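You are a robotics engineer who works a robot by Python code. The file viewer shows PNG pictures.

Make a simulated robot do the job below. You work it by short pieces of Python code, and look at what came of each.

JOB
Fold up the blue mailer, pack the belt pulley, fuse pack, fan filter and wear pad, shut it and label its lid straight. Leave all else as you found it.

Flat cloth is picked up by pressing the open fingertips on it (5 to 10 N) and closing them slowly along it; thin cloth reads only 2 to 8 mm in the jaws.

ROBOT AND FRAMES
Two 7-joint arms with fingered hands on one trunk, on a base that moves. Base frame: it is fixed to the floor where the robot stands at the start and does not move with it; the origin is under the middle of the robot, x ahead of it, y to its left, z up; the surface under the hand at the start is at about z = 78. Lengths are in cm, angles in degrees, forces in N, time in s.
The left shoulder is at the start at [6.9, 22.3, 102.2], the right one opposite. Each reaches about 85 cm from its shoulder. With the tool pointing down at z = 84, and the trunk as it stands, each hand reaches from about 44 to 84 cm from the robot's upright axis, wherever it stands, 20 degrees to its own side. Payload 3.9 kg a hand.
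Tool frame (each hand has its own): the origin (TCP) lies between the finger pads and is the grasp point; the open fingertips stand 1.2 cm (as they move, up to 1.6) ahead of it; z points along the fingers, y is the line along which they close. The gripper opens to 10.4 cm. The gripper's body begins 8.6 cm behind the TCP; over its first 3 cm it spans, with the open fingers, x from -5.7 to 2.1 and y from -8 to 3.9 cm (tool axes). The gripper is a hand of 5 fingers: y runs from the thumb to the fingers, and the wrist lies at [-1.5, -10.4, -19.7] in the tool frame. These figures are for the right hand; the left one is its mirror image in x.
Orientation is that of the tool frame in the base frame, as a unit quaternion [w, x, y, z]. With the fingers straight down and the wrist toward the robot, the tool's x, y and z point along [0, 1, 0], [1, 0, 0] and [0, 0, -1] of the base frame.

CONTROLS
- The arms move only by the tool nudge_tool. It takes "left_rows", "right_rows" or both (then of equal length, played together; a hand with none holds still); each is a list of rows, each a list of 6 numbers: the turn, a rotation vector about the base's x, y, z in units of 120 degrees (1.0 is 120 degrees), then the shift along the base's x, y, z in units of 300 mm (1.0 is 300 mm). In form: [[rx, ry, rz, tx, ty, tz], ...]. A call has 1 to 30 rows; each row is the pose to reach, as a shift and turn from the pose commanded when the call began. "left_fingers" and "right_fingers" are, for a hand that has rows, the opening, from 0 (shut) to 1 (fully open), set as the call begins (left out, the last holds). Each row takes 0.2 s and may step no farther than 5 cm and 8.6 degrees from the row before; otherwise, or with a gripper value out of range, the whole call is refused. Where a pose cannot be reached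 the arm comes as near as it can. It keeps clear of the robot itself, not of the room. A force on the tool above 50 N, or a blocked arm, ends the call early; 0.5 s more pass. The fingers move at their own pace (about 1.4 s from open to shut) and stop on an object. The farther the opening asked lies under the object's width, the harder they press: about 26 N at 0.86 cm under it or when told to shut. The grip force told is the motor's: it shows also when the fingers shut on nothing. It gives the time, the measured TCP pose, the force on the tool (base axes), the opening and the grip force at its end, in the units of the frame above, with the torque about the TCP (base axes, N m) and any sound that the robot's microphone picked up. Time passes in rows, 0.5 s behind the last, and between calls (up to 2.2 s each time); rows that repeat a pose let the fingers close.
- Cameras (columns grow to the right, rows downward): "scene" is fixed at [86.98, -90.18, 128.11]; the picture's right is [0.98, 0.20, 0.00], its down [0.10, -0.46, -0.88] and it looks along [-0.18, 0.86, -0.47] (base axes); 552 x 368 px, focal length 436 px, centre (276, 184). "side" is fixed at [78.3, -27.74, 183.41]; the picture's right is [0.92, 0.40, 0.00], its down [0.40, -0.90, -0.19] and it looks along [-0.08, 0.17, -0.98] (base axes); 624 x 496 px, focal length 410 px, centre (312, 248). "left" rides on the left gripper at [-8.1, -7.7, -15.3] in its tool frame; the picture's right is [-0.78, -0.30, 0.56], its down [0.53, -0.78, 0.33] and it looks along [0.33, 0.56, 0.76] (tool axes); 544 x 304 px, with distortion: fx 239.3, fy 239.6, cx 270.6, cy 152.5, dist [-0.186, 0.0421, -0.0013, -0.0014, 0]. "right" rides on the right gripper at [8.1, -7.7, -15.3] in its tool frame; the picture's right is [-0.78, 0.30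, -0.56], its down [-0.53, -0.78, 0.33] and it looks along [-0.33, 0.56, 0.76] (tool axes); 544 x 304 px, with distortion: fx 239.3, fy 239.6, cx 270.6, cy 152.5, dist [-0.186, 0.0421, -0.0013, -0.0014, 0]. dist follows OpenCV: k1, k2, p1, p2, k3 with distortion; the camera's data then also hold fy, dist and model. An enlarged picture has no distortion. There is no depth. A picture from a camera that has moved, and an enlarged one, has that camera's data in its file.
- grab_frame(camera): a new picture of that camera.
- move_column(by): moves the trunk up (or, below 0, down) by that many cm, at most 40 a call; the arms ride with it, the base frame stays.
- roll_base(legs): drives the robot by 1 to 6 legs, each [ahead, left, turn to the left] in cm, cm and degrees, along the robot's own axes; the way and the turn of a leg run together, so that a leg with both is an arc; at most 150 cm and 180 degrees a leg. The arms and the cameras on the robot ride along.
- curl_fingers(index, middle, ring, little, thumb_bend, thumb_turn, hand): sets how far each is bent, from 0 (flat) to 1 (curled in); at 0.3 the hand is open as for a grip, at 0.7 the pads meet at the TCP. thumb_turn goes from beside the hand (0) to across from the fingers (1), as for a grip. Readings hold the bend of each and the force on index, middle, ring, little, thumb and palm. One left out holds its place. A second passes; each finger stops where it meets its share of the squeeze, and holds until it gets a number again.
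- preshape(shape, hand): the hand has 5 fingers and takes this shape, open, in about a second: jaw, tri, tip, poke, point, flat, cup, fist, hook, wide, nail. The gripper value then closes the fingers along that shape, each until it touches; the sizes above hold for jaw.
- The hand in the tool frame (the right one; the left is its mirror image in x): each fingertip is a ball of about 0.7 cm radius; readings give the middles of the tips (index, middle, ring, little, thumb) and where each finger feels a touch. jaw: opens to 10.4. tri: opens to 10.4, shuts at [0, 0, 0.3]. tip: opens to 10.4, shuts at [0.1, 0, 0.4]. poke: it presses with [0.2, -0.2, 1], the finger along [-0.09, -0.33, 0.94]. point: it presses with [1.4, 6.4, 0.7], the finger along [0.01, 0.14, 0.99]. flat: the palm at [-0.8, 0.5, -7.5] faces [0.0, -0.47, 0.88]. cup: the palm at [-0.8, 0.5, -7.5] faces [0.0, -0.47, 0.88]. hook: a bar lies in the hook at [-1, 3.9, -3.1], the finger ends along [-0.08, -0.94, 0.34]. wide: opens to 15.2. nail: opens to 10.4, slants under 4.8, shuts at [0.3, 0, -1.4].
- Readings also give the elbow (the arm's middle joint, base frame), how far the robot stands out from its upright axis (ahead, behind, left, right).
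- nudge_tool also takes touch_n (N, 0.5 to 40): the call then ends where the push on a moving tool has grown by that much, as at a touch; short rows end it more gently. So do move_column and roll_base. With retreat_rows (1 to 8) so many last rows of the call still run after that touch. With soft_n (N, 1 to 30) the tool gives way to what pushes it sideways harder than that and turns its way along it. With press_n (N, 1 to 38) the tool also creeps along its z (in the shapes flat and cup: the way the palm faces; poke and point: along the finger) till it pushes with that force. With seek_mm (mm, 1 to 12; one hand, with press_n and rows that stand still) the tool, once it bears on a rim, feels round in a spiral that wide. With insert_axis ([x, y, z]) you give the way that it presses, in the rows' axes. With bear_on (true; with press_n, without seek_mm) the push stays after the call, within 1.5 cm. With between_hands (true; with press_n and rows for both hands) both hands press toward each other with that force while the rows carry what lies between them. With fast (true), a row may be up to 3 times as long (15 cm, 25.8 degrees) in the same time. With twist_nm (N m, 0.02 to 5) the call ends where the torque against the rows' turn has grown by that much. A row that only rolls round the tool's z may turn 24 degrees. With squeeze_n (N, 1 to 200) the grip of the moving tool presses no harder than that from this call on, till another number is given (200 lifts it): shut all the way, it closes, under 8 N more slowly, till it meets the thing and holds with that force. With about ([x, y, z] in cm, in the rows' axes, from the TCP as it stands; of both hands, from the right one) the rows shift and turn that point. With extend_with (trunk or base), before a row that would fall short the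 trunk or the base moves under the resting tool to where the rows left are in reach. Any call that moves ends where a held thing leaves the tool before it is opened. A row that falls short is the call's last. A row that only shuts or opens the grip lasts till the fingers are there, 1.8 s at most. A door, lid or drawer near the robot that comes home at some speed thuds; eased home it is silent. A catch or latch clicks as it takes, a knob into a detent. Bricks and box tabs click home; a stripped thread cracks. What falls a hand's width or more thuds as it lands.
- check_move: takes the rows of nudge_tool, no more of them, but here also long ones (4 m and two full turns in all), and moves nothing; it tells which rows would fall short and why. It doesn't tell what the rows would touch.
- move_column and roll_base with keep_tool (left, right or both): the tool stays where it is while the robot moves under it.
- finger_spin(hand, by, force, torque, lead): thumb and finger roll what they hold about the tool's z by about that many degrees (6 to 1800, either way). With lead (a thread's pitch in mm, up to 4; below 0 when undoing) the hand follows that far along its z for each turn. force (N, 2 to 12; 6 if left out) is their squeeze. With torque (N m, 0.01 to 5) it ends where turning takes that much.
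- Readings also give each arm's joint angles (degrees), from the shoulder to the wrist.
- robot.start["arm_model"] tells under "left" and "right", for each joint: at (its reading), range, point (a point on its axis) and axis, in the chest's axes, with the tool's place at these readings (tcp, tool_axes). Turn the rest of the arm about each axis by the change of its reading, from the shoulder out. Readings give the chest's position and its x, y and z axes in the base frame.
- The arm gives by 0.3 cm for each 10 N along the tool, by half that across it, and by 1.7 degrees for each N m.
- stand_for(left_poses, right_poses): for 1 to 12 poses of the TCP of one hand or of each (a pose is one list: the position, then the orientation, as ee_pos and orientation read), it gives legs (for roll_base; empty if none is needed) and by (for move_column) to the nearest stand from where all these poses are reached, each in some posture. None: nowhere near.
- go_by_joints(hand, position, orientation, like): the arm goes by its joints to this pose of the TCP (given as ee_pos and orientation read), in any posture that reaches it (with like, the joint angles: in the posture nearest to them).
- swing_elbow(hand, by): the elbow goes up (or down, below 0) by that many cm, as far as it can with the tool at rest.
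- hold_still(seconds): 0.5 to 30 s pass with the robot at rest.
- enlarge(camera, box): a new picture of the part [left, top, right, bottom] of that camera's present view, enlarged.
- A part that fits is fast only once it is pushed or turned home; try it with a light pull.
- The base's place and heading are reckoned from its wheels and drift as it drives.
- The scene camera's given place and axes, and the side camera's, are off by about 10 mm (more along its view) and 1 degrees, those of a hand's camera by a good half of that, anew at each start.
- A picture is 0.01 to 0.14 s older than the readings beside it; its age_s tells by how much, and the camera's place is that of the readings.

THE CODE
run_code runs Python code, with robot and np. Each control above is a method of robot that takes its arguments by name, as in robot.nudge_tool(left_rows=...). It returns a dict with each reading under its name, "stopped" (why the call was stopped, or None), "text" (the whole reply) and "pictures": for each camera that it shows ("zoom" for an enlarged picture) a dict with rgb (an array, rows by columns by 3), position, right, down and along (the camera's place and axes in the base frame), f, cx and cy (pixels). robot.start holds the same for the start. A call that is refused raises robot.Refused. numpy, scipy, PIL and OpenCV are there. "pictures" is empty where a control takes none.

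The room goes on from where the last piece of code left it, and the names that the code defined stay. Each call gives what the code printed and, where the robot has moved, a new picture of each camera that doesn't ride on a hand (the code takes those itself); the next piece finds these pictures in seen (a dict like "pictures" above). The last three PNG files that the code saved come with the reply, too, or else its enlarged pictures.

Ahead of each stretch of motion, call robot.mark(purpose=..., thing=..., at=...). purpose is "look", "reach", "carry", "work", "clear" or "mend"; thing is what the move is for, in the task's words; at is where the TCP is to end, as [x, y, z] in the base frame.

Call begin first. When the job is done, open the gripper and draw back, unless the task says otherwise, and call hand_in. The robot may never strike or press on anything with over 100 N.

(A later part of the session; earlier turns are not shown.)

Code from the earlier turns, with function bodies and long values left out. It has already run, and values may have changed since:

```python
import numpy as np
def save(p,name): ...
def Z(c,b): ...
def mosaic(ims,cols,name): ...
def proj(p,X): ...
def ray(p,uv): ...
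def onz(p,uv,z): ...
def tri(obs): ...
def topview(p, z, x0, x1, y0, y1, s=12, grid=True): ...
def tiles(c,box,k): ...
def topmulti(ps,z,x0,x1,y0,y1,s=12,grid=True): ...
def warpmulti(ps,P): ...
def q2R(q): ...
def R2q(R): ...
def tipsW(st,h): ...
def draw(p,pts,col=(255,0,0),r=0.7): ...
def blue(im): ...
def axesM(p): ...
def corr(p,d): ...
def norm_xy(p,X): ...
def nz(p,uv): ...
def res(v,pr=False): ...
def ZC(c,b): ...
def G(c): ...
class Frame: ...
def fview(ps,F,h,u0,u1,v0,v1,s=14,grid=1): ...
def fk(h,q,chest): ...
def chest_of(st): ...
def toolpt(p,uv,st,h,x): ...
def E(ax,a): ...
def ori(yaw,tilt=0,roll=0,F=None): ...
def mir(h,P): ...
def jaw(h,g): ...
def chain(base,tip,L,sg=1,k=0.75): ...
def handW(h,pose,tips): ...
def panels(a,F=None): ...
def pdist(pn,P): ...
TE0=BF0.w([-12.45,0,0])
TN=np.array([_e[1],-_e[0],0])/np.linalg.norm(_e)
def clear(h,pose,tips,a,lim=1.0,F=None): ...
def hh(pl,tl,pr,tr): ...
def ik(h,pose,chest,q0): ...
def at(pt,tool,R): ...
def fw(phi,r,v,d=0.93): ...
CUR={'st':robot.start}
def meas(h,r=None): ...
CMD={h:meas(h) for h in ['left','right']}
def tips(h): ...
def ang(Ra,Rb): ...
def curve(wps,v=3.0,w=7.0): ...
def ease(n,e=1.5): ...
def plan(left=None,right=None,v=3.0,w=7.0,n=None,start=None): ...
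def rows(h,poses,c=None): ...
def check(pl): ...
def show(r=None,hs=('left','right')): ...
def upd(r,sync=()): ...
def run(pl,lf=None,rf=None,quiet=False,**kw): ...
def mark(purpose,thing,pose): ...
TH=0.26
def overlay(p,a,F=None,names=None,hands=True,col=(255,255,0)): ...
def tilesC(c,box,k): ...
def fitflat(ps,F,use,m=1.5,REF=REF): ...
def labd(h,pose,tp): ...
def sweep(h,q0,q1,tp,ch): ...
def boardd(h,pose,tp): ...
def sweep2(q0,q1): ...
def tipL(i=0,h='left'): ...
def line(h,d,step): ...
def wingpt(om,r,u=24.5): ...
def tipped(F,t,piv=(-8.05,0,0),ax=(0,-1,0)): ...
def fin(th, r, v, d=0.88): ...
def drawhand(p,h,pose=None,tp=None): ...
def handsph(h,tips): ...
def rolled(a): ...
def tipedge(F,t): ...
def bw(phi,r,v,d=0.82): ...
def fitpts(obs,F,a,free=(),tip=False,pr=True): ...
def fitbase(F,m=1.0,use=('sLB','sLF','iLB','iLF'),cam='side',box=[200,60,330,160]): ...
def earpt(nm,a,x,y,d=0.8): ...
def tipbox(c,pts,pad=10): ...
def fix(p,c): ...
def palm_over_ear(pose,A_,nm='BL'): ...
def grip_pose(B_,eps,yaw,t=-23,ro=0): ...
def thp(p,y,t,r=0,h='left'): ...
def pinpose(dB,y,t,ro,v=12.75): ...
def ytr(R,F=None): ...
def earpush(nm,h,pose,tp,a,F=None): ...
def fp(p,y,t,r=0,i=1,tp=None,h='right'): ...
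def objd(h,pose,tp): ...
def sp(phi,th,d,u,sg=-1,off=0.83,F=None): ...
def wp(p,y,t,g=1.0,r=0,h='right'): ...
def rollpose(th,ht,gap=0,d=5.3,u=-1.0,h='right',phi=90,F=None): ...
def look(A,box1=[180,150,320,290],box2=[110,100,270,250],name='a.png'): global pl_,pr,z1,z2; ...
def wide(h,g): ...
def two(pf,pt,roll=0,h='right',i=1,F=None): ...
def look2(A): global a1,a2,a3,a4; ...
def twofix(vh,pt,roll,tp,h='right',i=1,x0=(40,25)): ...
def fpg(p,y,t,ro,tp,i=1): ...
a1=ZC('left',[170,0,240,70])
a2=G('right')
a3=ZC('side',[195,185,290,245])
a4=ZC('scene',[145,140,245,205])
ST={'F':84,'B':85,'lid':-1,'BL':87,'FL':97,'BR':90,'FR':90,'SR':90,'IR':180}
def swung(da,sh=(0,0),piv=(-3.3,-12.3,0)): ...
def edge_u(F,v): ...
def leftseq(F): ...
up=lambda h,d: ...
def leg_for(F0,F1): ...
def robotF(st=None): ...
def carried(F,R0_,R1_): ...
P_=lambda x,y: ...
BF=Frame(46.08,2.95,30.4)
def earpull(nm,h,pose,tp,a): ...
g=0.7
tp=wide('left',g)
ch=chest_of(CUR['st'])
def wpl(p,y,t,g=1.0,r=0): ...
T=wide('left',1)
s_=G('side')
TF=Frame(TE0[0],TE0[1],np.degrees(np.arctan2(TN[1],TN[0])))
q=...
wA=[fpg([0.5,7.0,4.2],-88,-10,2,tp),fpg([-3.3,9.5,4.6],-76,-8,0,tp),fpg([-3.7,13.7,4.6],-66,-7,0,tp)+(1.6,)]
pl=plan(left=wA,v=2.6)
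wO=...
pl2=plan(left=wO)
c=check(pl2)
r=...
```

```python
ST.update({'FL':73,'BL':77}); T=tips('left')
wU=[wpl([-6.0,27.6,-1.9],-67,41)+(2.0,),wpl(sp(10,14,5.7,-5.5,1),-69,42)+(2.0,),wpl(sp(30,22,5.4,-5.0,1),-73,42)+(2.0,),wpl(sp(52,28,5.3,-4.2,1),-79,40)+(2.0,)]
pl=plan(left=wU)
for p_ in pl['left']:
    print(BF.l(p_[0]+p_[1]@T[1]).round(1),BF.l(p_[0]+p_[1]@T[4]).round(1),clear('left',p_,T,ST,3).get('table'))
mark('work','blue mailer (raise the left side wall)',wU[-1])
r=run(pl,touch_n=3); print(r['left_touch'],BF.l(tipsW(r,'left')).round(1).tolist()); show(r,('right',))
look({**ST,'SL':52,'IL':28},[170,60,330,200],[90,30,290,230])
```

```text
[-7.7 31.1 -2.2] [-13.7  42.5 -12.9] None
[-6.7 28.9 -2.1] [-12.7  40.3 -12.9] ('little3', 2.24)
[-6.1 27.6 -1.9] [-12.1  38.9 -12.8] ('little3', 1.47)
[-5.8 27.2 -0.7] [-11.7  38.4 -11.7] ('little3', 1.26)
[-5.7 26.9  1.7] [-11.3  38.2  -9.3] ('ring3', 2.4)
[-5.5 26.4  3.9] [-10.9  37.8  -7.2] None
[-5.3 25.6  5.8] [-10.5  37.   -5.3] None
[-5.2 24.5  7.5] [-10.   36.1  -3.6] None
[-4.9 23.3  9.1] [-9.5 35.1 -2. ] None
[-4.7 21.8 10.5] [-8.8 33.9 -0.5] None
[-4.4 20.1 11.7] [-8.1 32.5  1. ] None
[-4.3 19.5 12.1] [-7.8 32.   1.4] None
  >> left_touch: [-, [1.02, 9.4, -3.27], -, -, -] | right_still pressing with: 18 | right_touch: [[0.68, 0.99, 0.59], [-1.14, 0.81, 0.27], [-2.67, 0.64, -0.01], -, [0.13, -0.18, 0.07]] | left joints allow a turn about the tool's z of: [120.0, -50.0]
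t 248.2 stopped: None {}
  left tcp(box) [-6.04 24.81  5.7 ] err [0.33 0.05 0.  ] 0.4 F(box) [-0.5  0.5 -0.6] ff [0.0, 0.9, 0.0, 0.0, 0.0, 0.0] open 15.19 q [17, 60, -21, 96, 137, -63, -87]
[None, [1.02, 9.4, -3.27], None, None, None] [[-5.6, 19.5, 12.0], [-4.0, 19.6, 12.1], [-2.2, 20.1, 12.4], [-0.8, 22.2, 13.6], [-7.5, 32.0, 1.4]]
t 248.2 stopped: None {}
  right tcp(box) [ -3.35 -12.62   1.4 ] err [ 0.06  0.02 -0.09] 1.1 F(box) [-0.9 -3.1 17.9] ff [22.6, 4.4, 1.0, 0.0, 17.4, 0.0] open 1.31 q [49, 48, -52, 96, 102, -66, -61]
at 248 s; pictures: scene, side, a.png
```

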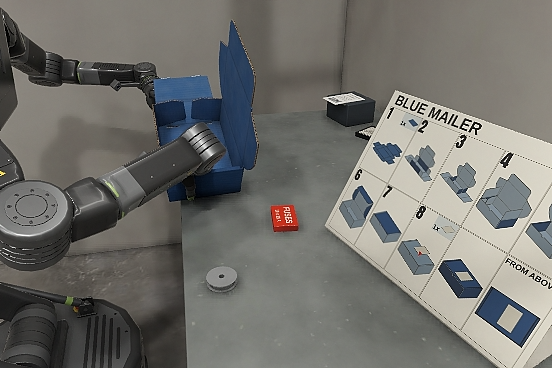

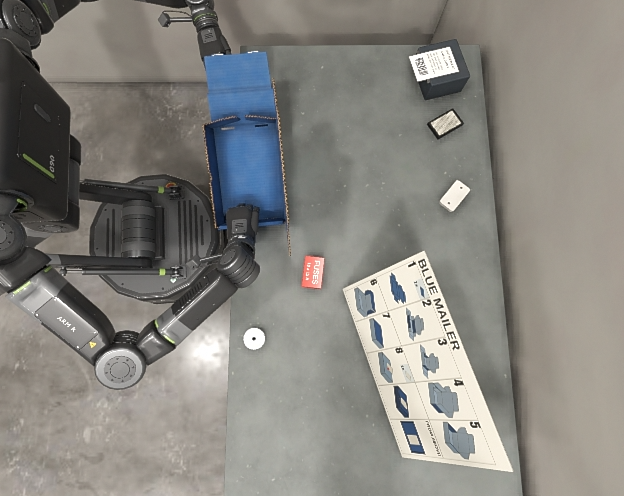

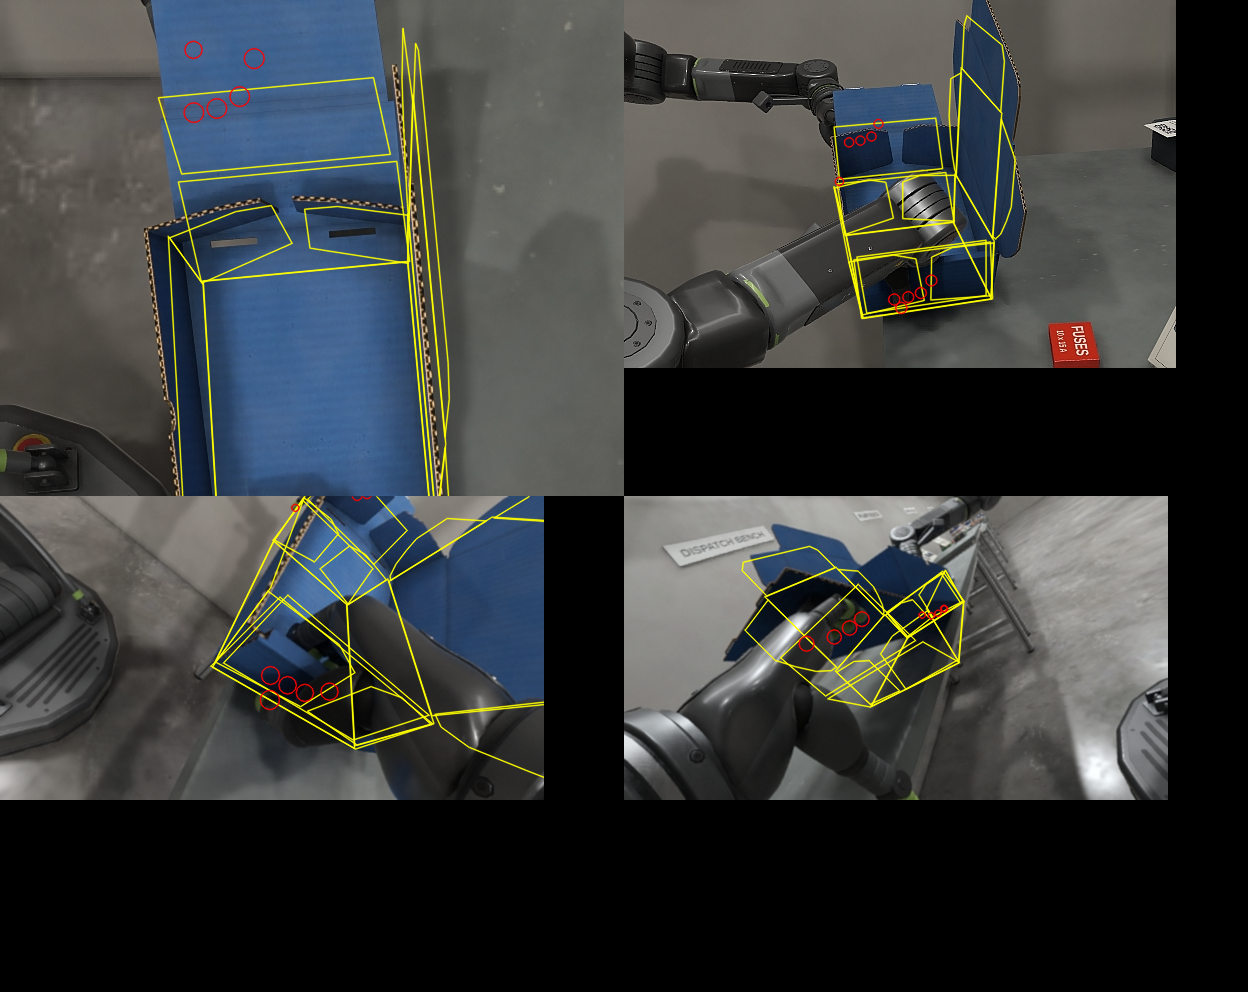

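```python
def rolledF(F,t): return tipped(F,t,(0,-12.73,0),(1,0,0))
ims=[]
z1=ZC('side',[170,40,330,260]); z2=ZC('scene',[110,10,300,220])
for t,a,b in [(18,8,3),(21,4,2)]:
    Ft=rolledF(BF,t); A={**ST,'SL':a,'IL':b}; ims+=[overlay(z1,A,Ft),overlay(z2,A,Ft)]
mosaic(ims,2,'a.png'); print(BF.l(tipsW(CUR['st'],'right')).round(1).tolist(),ytr(meas('right')[1]))
```

```text
[[-4.0, -11.4, 1.4], [-2.2, -11.3, 1.4], [-0.6, -11.3, 1.7], [0.8, -11.0, 3.1], [-3.4, -13.3, 1.2]] [90.1 11.6 -0.2]
at 248 s; pictures: a.png
```

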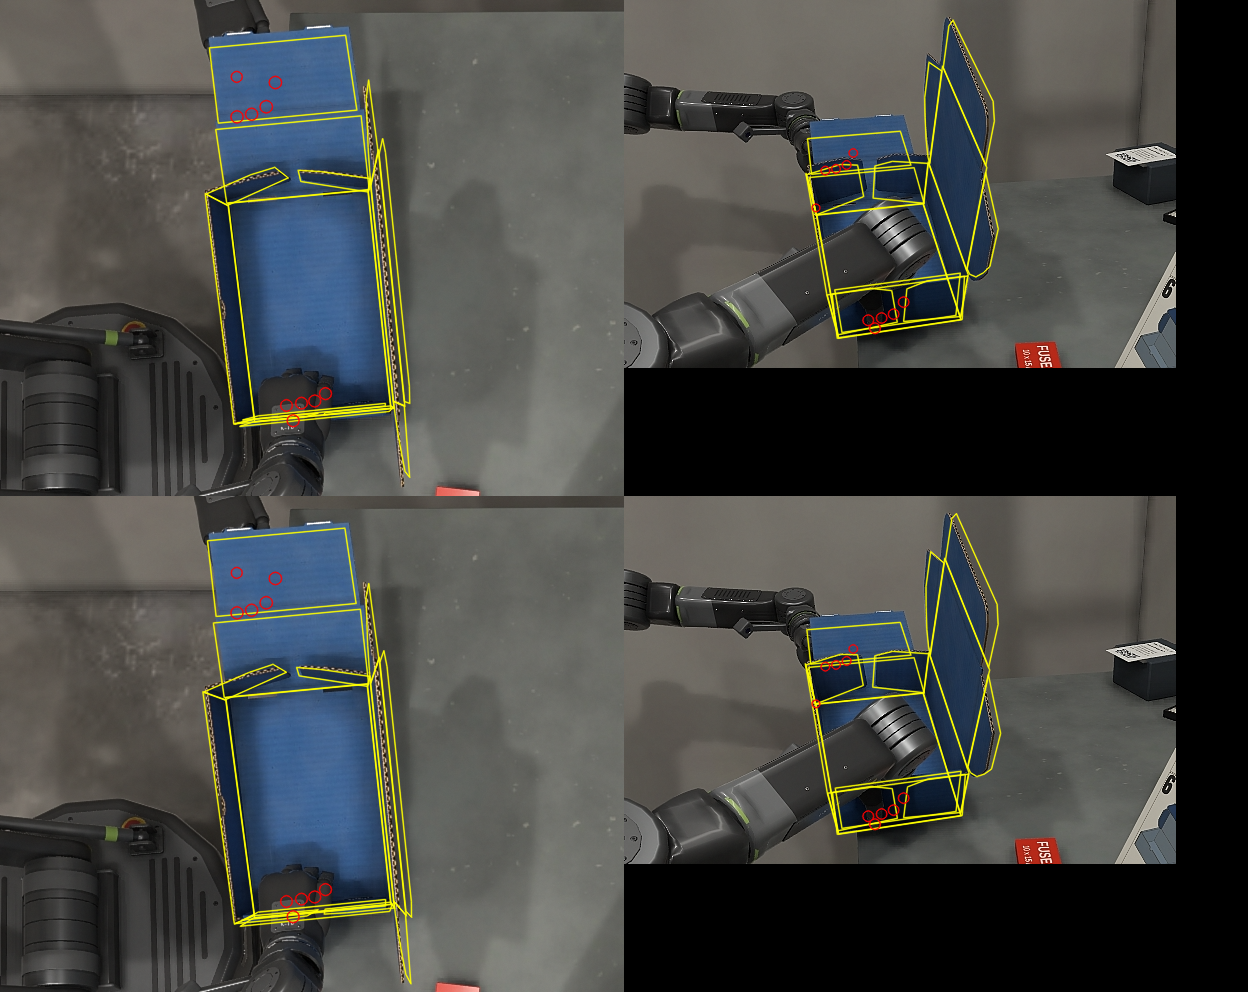

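```python
m=meas('right'); CMD['right']=(m[0]-[0,0,0.75],m[1]); g=0.88; tp=wide('right',g); Ft=rolledF(BF,20.5); A={**ST,'SL':12,'IL':3}
w1=[(BF.w([-3.3,-12.7,3.2]),ori(90,10)),(BF.w([-3.1,-12.7,4.0]),ori(90,9)),(BF.w([-2.5,-12.7,4.2]),ori(90,7)),(BF.w([-1.8,-12.6,4.2]),ori(90,5)),(BF.w([-1.3,-12.55,4.2]),ori(90,3)),fpg([0,-5.0,4.9],90,2,0,tp)]
for k,p_ in enumerate(w1):
    t_=wide('right',min(g,0.08+0.143*(k+2.2))); print(BF.l(p_[0]+p_[1]@t_[1]).round(1),clear('right',p_,t_,A,1.2,Ft))
for t,v_,h_,ti in [(20.5,-5,3.9,2),(10,-4.4,2.4,-6),(0,-4.1,0.95,-12)]:
    p_=fpg([0,v_,h_],90,ti,0,tp); print(t,clear('right',p_,tp,A,1.5,rolledF(BF,t)))
mark('mend','blue mailer (press it flat by its floor panel)',fpg([0,-4.1,0.95],90,-12,0,tp))
r=run({'right':w1},rf=g); print(BF.l(tipsW(r,'right')).round(1).tolist()); show(r,('left',))
z1=ZC('side',[170,40,330,260]); z2=ZC('scene',[110,10,300,220]); mosaic([overlay(z1,A,Ft),overlay(z2,A,Ft)],2,'a.png')
```

```text
[-2.2 -8.9  3.1] {'base': ('middle3', 0.6), 'FR': ('thumb1', 1.18), 'SR': ('thumb1', 0.84), 'table': ('thumb3', 1.16)}
[-2.  -7.9  4.2] {}
[-1.4 -6.8  4.7] {}
[-0.7 -5.4  5.2] {}
[-0.2 -5.   5.2] {}
[-0.  -5.   4.9] {'base': ('middle3', 0.96)}
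20.5 {'base': ('middle3', 0.03)}
10 {'base': ('middle3', -0.0)}
0 {'base': ('middle3', 0.03), 'SR': ('thumb1', 1.44), 'table': ('middle3', 0.29)}
  >> right joints allow a turn about the tool's z of: [190.0, -140.0]
t 250.6 stopped: None {}
  right tcp(box) [ -1.35 -12.61   3.8 ] err [-0.26 -0.01 -0.19] 0.8 F(box) [-0.3 -0.9  0.1] ff [0.0, 0.0, 0.0, 0.0, 0.0, 0.1] open 13.33 q [58, 44, -55, 95, 94, -74, -51]
[[-1.9, -5.3, 4.7], [-0.2, -5.3, 4.5], [1.5, -5.2, 4.8], [3.0, -5.7, 6.8], [-1.3, -20.0, 4.3]]
t 250.6 stopped: None {}
  left tcp(box) [-6.01 24.79  5.66] err [ 0.36  0.03 -0.04] 0.2 F(box) [-0.7  0.4 -0.6] ff [0.0, 0.4, 0.0, 0.1, 0.1, 0.0] open 15.17 q [17, 60, -21, 96, 137, -63, -87]
at 251 s; pictures: scene, side, a.png
```

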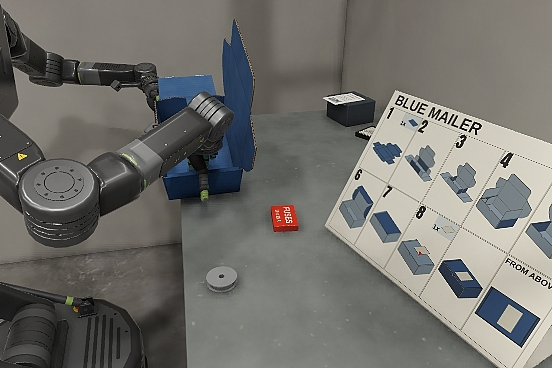

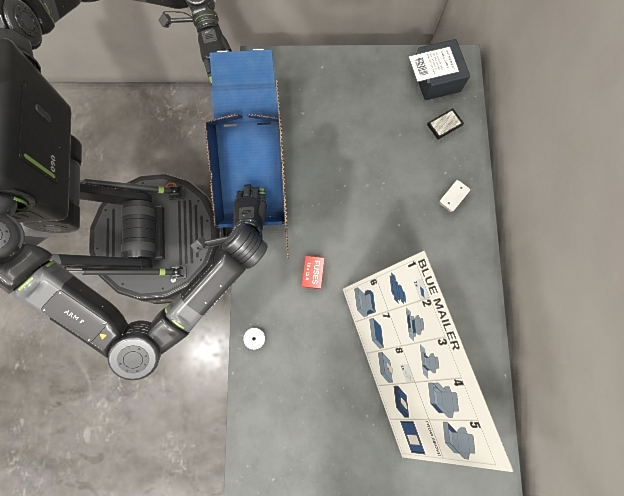

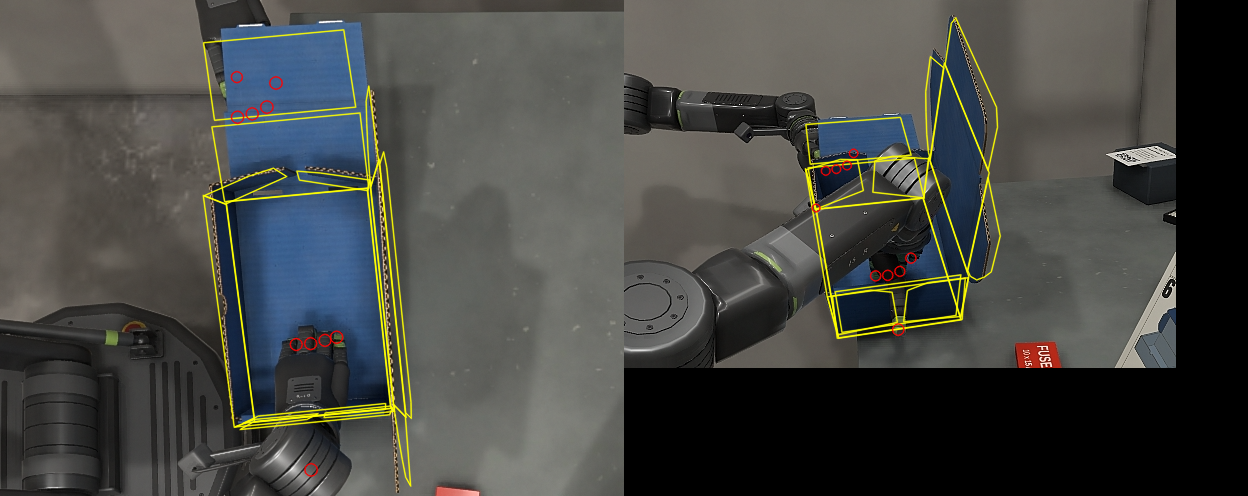

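```python
CMD['right']=meas('right'); tp=tips('right')
w2=[fpg([0.2,-4.8,3.5],89,-3,0,tp),fpg([0.3,-4.2,2.6],88,-12,0,tp)]
pl=plan(right=w2,n=6); pl['right']+=[pl['right'][-1]]*6
mark('work','blue mailer (press the floor down so the left flap folds up)',fpg([0.3,-4.1,0.95],88,-12,0,tp))
r=run(pl,press_n=17,insert_axis=[0,0,-1],bear_on=True); print(BF.l(tipsW(r,'right')).round(1).tolist(),ytr(meas('right')[1])); show(r,('left',)); print(r['left_touch'])
look({**ST,'SL':55,'IL':25,'FL':82,'BL':84},[170,60,330,250],[110,30,290,230])
```

```text
>> left_mean force: [-0.23, 0.95, -0.36] | left_touch: [[-0.97, 8.96, -1.08], -, -, -, -] | right_mean force: [0.13, -5.44, 15.55] | right_still pressing with: 17 | right_touch: [-, [-0.78, 7.52, 0.21], -, -, -] | right joints allow a turn about the tool's z of: [110.0, -140.0]
t 253.6 stopped: None {}
  right tcp(box) [ -1.11 -11.35   1.8 ] err [0. 0. 0.] 0.0 F(box) [-3.2 -7.3 17.3] ff [0.1, 17.3, 0.0, 0.1, 0.0, 0.1] open 13.31 q [62, 38, -62, 96, 82, -77, -41]
[[-1.4, -4.0, 1.3], [0.2, -4.2, 1.1], [1.9, -3.9, 1.4], [3.5, -4.1, 3.5], [-1.3, -18.5, 3.7]] [88.3 -9.7 -0.6]
t 253.6 stopped: None {}
  left tcp(box) [-6.17 24.8   5.82] err [0.2  0.04 0.12] 0.4 F(box) [ 1.5  0.3 -0.9] ff [0.9, 0.1, 0.0, 0.0, 0.0, 0.0] open 15.17 q [17, 60, -21, 96, 137, -63, -87]
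[[-0.97, 8.96, -1.08], None, None, None, None]
at 254 s; pictures: scene, side, a.png
```

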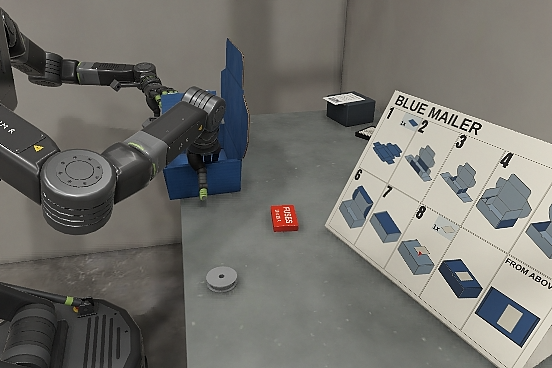

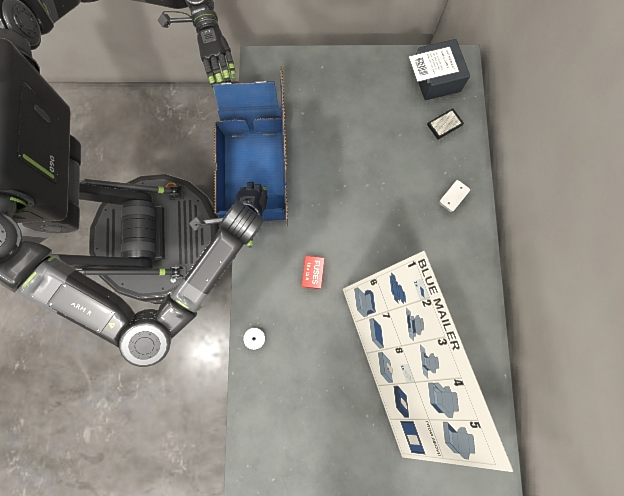

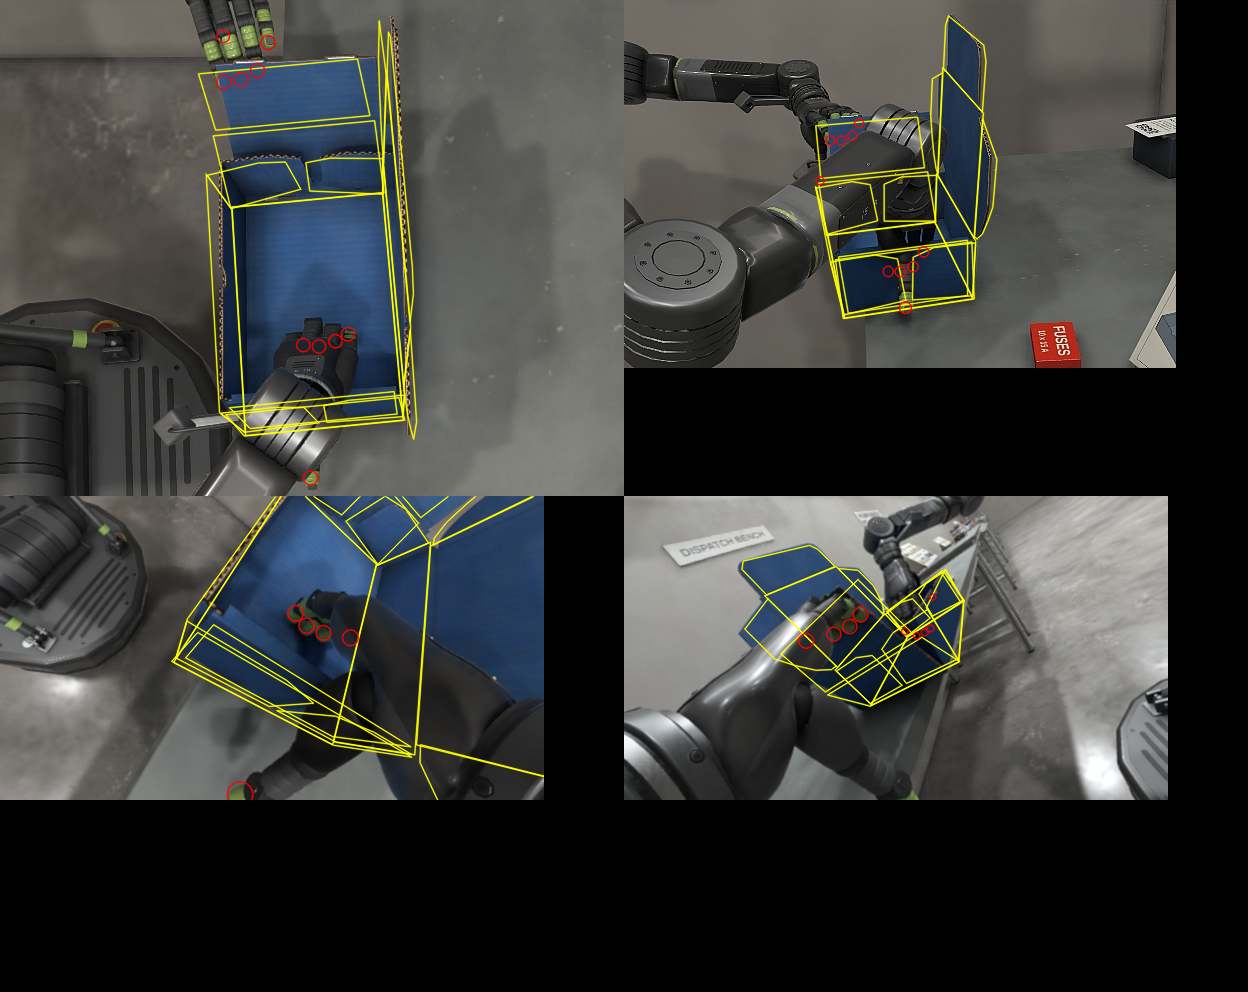

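```python
z1=ZC('side',[195,65,305,165]); z3=ZC('side',[195,150,305,240]); pl_=ZC('left',[170,40,400,240]); pr=ZC('right',[150,0,460,280])
mosaic([z1['rgb'],z3['rgb'],pr['rgb'],pl_['rgb']],2,'b.png')
```

```text
at 254 s; pictures: b.png
```

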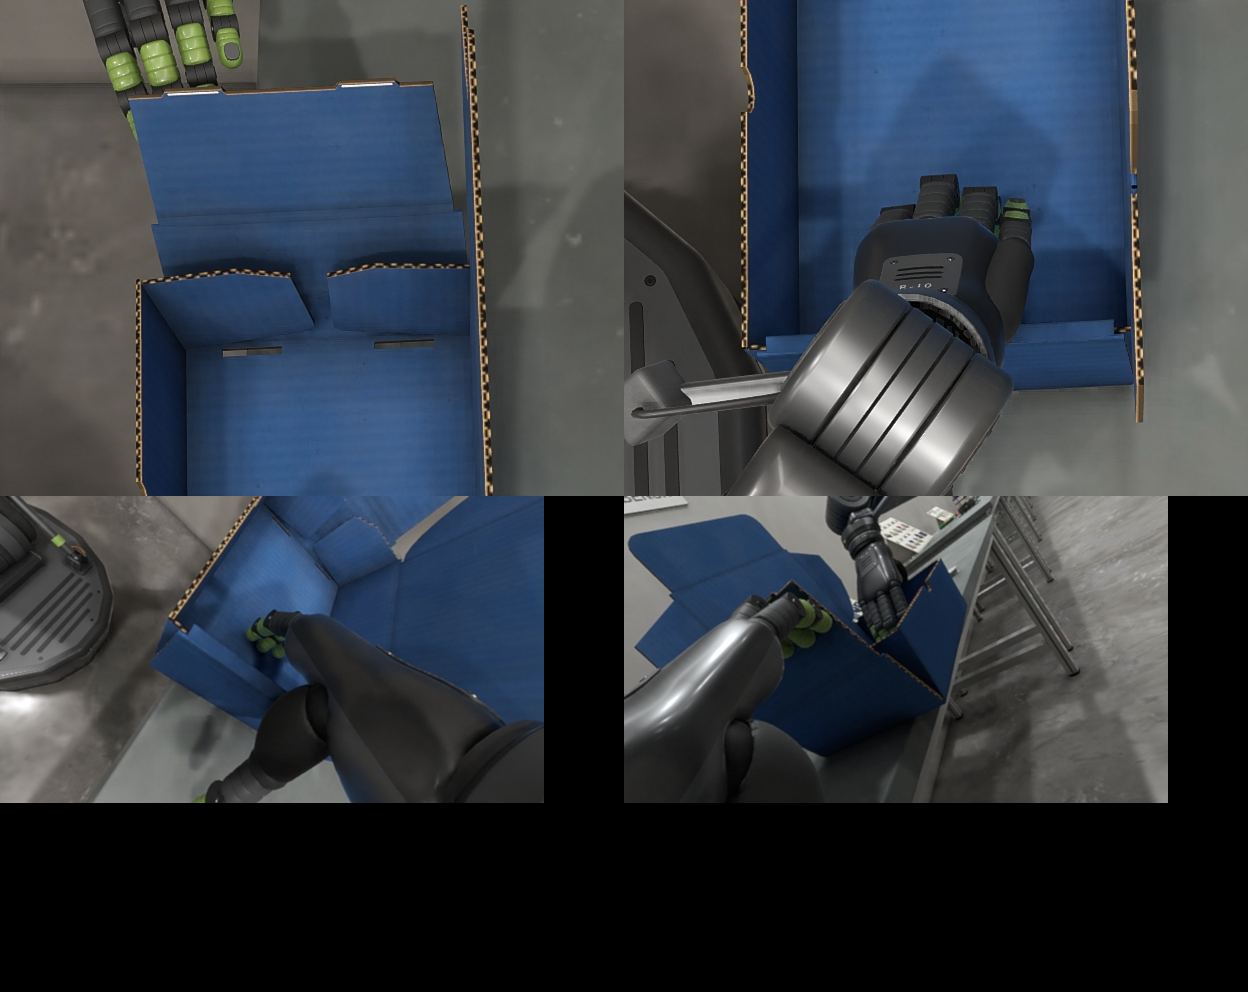

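```python
A={**ST,'SL':55,'IL':25,'FL':82,'BL':84}
oS=[(z1,P_(252,352),'base',(-4.25,12,.13)),(z1,P_(404,344),'base',(4.25,12,.13)),(z1,P_(139,282),'F',(7.95,-12.3)),(z1,P_(151,225),'SL',(8,8.2,.13)),(z1,P_(129,98),'IL',(7.75,7.5)),(z1,P_(433,83),'IL',(7.75,-7.5)),(z3,P_(121,347),'F',(7.95,12.3)),(z3,P_(509,384),'base',(8.2,-12.73))]
oH=[(pr,P_(170,122),'F',(7.95,12.3)),(pr,P_(150,165),'base',(-8.2,-12.73)),(pr,P_(397,65),'B',(7.95,12.3)),(pr,P_(338,87),'base',(7.92,12.4,.13)),(pl_,P_(320,207),'base',(-8.2,12.7,-.1)),(pl_,P_(203,261),'base',(8.2,12.7,-.1)),(pl_,P_(167,85),'IL',(7.75,7.5))]
Fs,As=fitpts(oS,BF,A,('F','SL','IL')); Fh,Ah=fitpts(oH,BF,A,('SL',)); Fa,Aa=fitpts(oS+oH,BF,A,('F','SL','IL'))
print(BF.l(Fs.o).round(2),BF.l(Fh.o).round(2))
```

```text
fit [46.43  4.05 27.44 85.03 65.22 11.15] res [0.01 0.04 0.05 0.04 0.04 0.02 0.02 0.05]
fit [46.29  4.08 27.4  59.31] res [0.16 0.13 0.5  0.57 0.33 0.12 0.38]
fit [46.39  4.05 27.38 84.97 65.61 10.53] res [0.03 0.04 0.07 0.02 0.06 0.04 0.06 0.03 0.14 0.22 0.53 0.67 0.27 0.1
 0.06]
[0.86 0.77 0.  ] [0.75 0.87 0.  ]
at 254 s; pictures: none, as the robot has not moved
```

```python
BF=Frame(46.42,4.05,27.42); ST['F']=85
print(BF.l(tipsW(CUR['st'],'left')).round(1).tolist(),ytr(meas('left')[1]),[round(float(edge_u(BF,v)),1) for v in (-12.6,12.6,25)])
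g=0.85; tp=wide('left',g)
wU=[wpl(sp(78,20,5.0,-4.0,1),-83,38,0.93)+(2.0,),wpl(sp(90,34,5.2,-2.8,1),-90,36,g)+(2.0,),wpl(sp(90,54,5.3,-2.3,1),-90,34,g)+(1.5,),wpl(sp(89,72,5.3,-2.2,1),-90,32,g)+(1.5,)]
pl=plan(left=wU)
for p_ in pl['left']:
    print(BF.l(p_[0]+p_[1]@tp[1]).round(1),BF.l(p_[0]+p_[1]@tp[4]).round(1),{k:v for k,v in clear('left',p_,tp,{**ST,'SL':90,'IL':78},3).items() if k not in('IL',)},hh(p_,tp,meas('right'),tips('right'))[0])
mark('work','blue mailer (stand the left side wall up, start its inner wall)',wU[-1])
r=run(pl,lf=g); print(r['left_touch'],BF.l(tipsW(r,'left')).round(1).tolist()); show(r,('right',))
def look3(A):
    global a1,a2,a3,a4
    a1=ZC('right',[280,0,430,110]); a2=ZC('left',[170,40,400,240]); a3=ZC('side',[195,80,305,170]); a4=ZC('scene',[145,85,255,185])
    mosaic([a['rgb'] for a in (a1,a2,a3,a4)],2,'a.png'); mosaic([overlay(a,A) for a in (a1,a2,a3,a4)],2,'b.png')
look3({**ST,'SL':90,'IL':70,'FL':90,'BL':90})
```

```text
[[-7.5, 18.2, 12.3], [-5.9, 18.6, 12.1], [-4.2, 19.2, 12.5], [-2.9, 21.3, 13.7], [-10.1, 30.8, 1.5]] [-75.8  40.2   0.3] [-6.1, -4.8, -4.1]
[-5.8 18.2 11.2] [-9.5 29.   1.9] {} 21.9
[-5.  16.8 12.1] [-8.3 27.9  3. ] {} 20.7
[-4.4 15.3 12.8] [-7.1 26.7  3.8] {} 19.4
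[-3.7 13.7 13.2] [-5.9 25.3  4.4] {} 17.9
[-3.3 11.9 13.5] [-4.7 23.7  4.8] {} 16.3
[-2.8 10.2 13.5] [-3.9 22.2  5. ] {} 14.8
[-2.4  8.9 12.8] [-3.5 21.1  4.7] {} 13.3
[-2.2  7.9 11.7] [-3.3 20.3  3.9] {} 11.9
[-2.2  7.6 11.2] [-3.3 20.2  3.5] {'table': ('thumb3', 2.8)} 11.4
  >> left_touch: [-, [1.02, 7.57, 0.27], -, -, -] | right_still pressing with: 17 | right_touch: [-, [-0.78, 8.13, -0.03], -, -, -] | left joints allow a turn about the tool's z of: [120.0, -50.0]
t 255.9 stopped: None {}
  left tcp(box) [-3.03 13.63  6.91] err [ 0.26 -0.02  0.09] 0.6 F(box) [0.1 2.  2.4] ff [0.1, 1.7, 0.0, 0.0, 0.0, 0.1] open 12.81 q [44, 44, -39, 89, 120, -71, -74]
[None, [1.02, 7.57, 0.27], None, None, None] [[-3.6, 7.9, 11.1], [-1.9, 7.7, 11.2], [-0.3, 7.9, 11.5], [1.3, 9.3, 13.0], [-3.0, 20.0, 3.5]]
t 255.9 stopped: None {}
  right tcp(box) [ -1.04 -12.02   1.56] err [ 0.28  0.19 -0.24] 0.6 F(box) [ 1.   0.7 17.1] ff [0.0, 16.9, 0.0, 0.0, 0.1, 0.1] open 13.47 q [62, 38, -62, 96, 82, -76, -41]
at 256 s; pictures: scene, side, a.png, b.png
```

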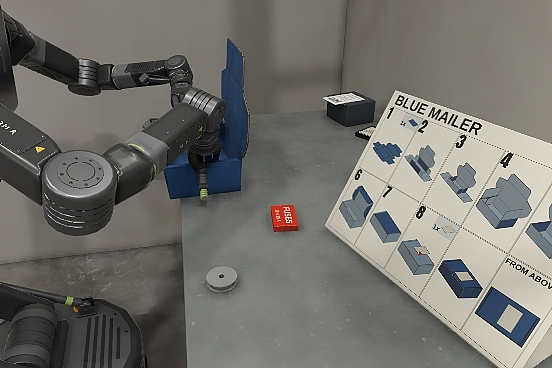

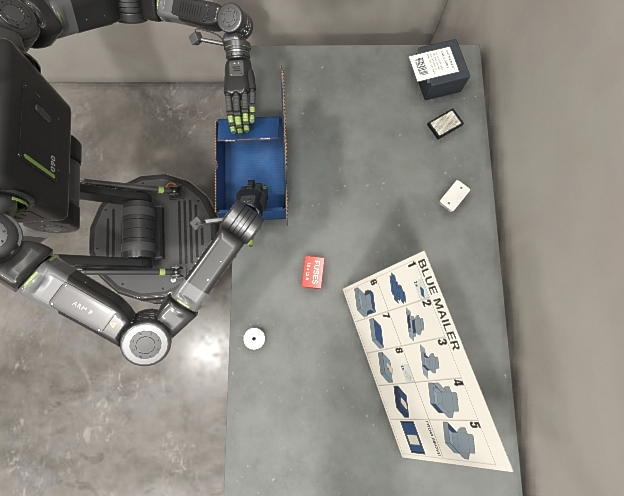

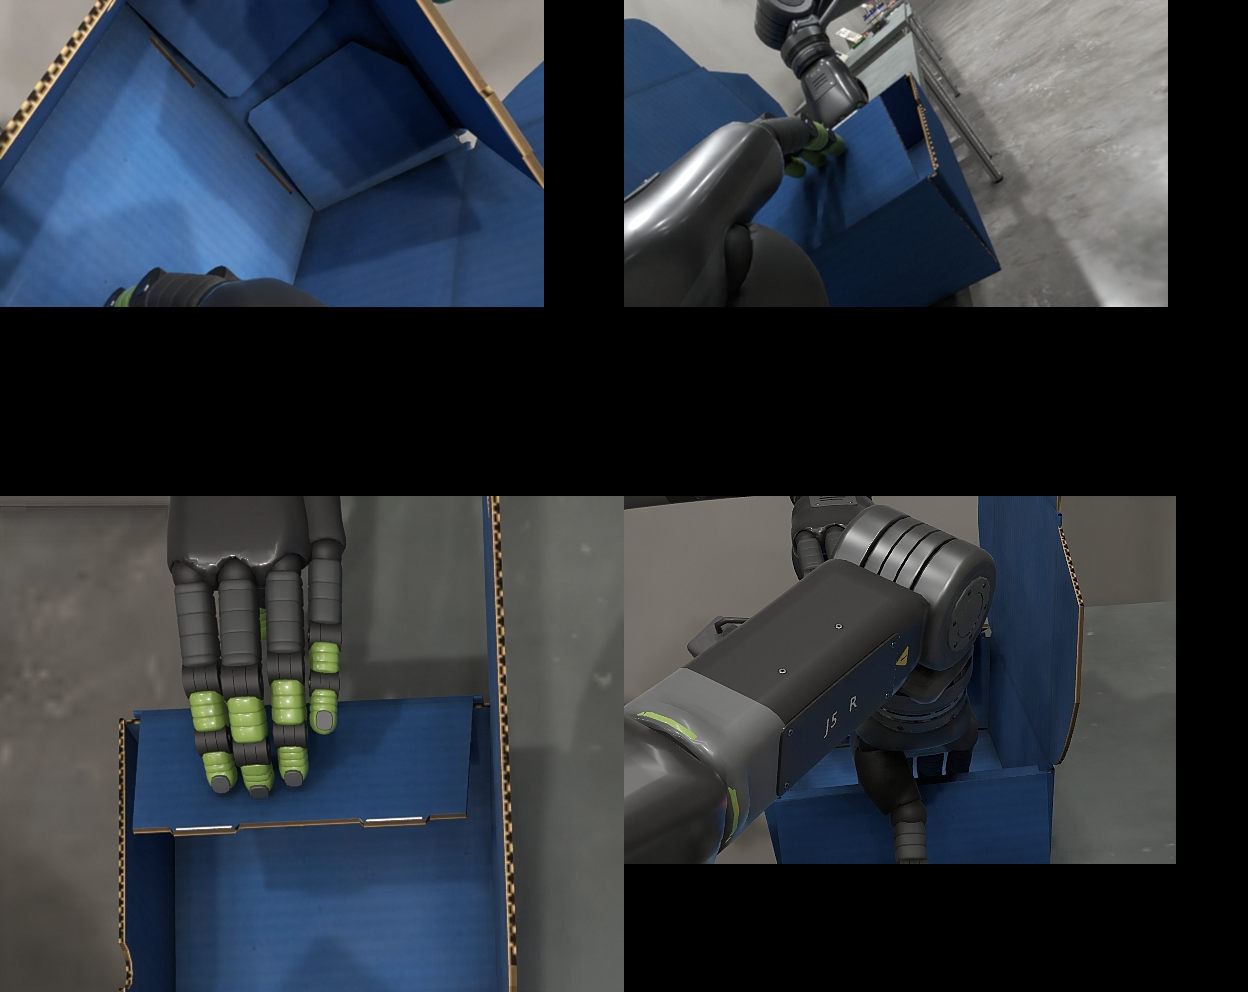

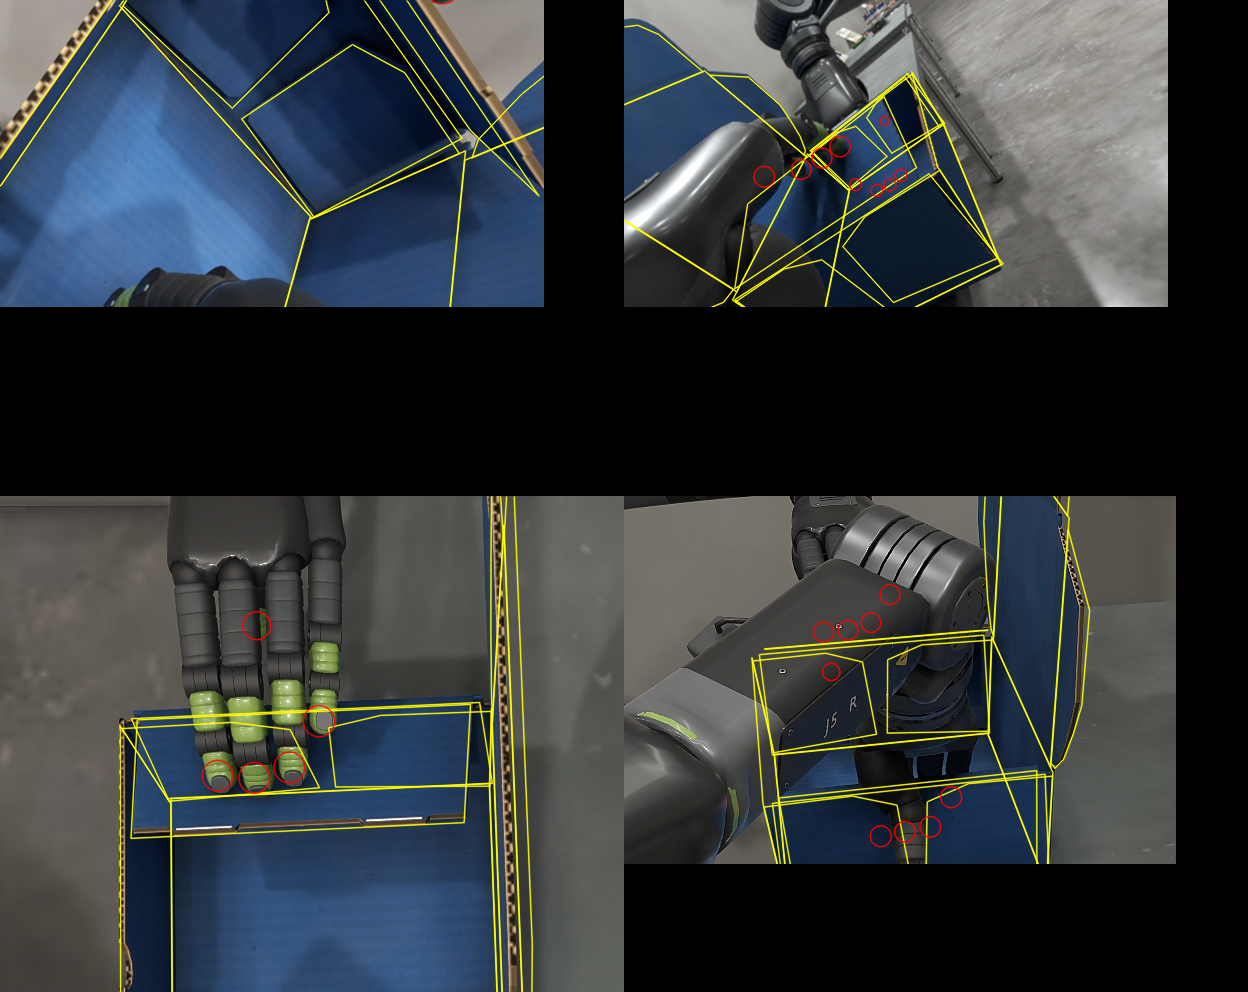

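```python
o_=BF.w([0.1,0.33,0]); BF=Frame(o_[0],o_[1],BF.a); ST.update({'FL':88,'BL':88,'B':85.5})
tp=tips('left'); tp[1]=wide('left',0.85)[1]; print(BF.l(tipsW(CUR['st'],'left')).round(1).tolist())
wU=[fpg(sp(a,b,5.05,-2.1,1),-90,t,0,tp) for a,b,t in [(87.5,86,27),(86.5,104,21),(86.5,122,15)]]
pl=plan(left=wU,v=1.2,w=5)
for p_ in pl['left']: print(BF.l(p_[0]+p_[1]@tp[1]).round(1),BF.l(p_[0]+p_[1]@tp[4]).round(1),hh(p_,tp,meas('right'),tips('right'))[0])
mark('work','blue mailer (roll the left inner wall over the ears)',wU[-1])
r=run(pl,touch_n=7); print(r['left_touch'],BF.l(tipsW(r,'left')).round(1).tolist()); show(r,('right',))
look3({**ST,'SL':86.5,'IL':122})
```

```text
[[-3.7, 7.6, 11.1], [-2.0, 7.3, 11.2], [-0.4, 7.6, 11.5], [1.2, 9.0, 13.0], [-3.1, 19.6, 3.5]]
[-2.2  7.4 10.8] [-3.3 20.   3.4] 11.1
[-2.1  7.6  9.7] [-3.1 20.7  3.3] 10.8
[-2.1  7.5  8.5] [-3.1 21.1  3.2] 10.3
[-2.1  7.6  7.2] [-3.1 21.6  3. ] 10.2
[-2.1  7.7  6.8] [-3.1 21.8  3. ] 10.3
  >> left_touch: [[-0.65, 6.73, -0.13], [1.1, 6.74, 0.04], -, -, -] | right_still pressing with: 17 | right_touch: [-, [-0.76, 7.96, 0.04], -, -, -] | left joints allow a turn about the tool's z of: [130.0, -200.0]
t 257.8 stopped: None {}
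  left tcp(box) [-2.82 14.63  4.69] err [ 0.37 -0.11  0.31] 0.2 F(box) [-0.5 -0.9  2.1] ff [0.8, 2.7, 0.0, 0.0, 0.0, 0.0] open 12.95 q [51, 45, -46, 92, 106, -72, -63]
[[-0.65, 6.73, -0.13], [1.1, 6.74, 0.04], None, None, None] [[-3.4, 7.8, 7.1], [-1.7, 7.8, 7.0], [-0.1, 7.8, 7.4], [1.5, 8.7, 9.2], [-2.8, 21.7, 3.3]]
t 257.8 stopped: None {}
  right tcp(box) [ -1.07 -12.06   1.64] err [ 0.35  0.48 -0.16] 0.6 F(box) [ 0.1  5.9 15.9] ff [0.0, 15.9, 0.0, 0.0, 0.0, 0.1] open 13.39 q [62, 38, -62, 96, 82, -76, -40]
at 258 s; pictures: scene, side, a.png, b.png
```

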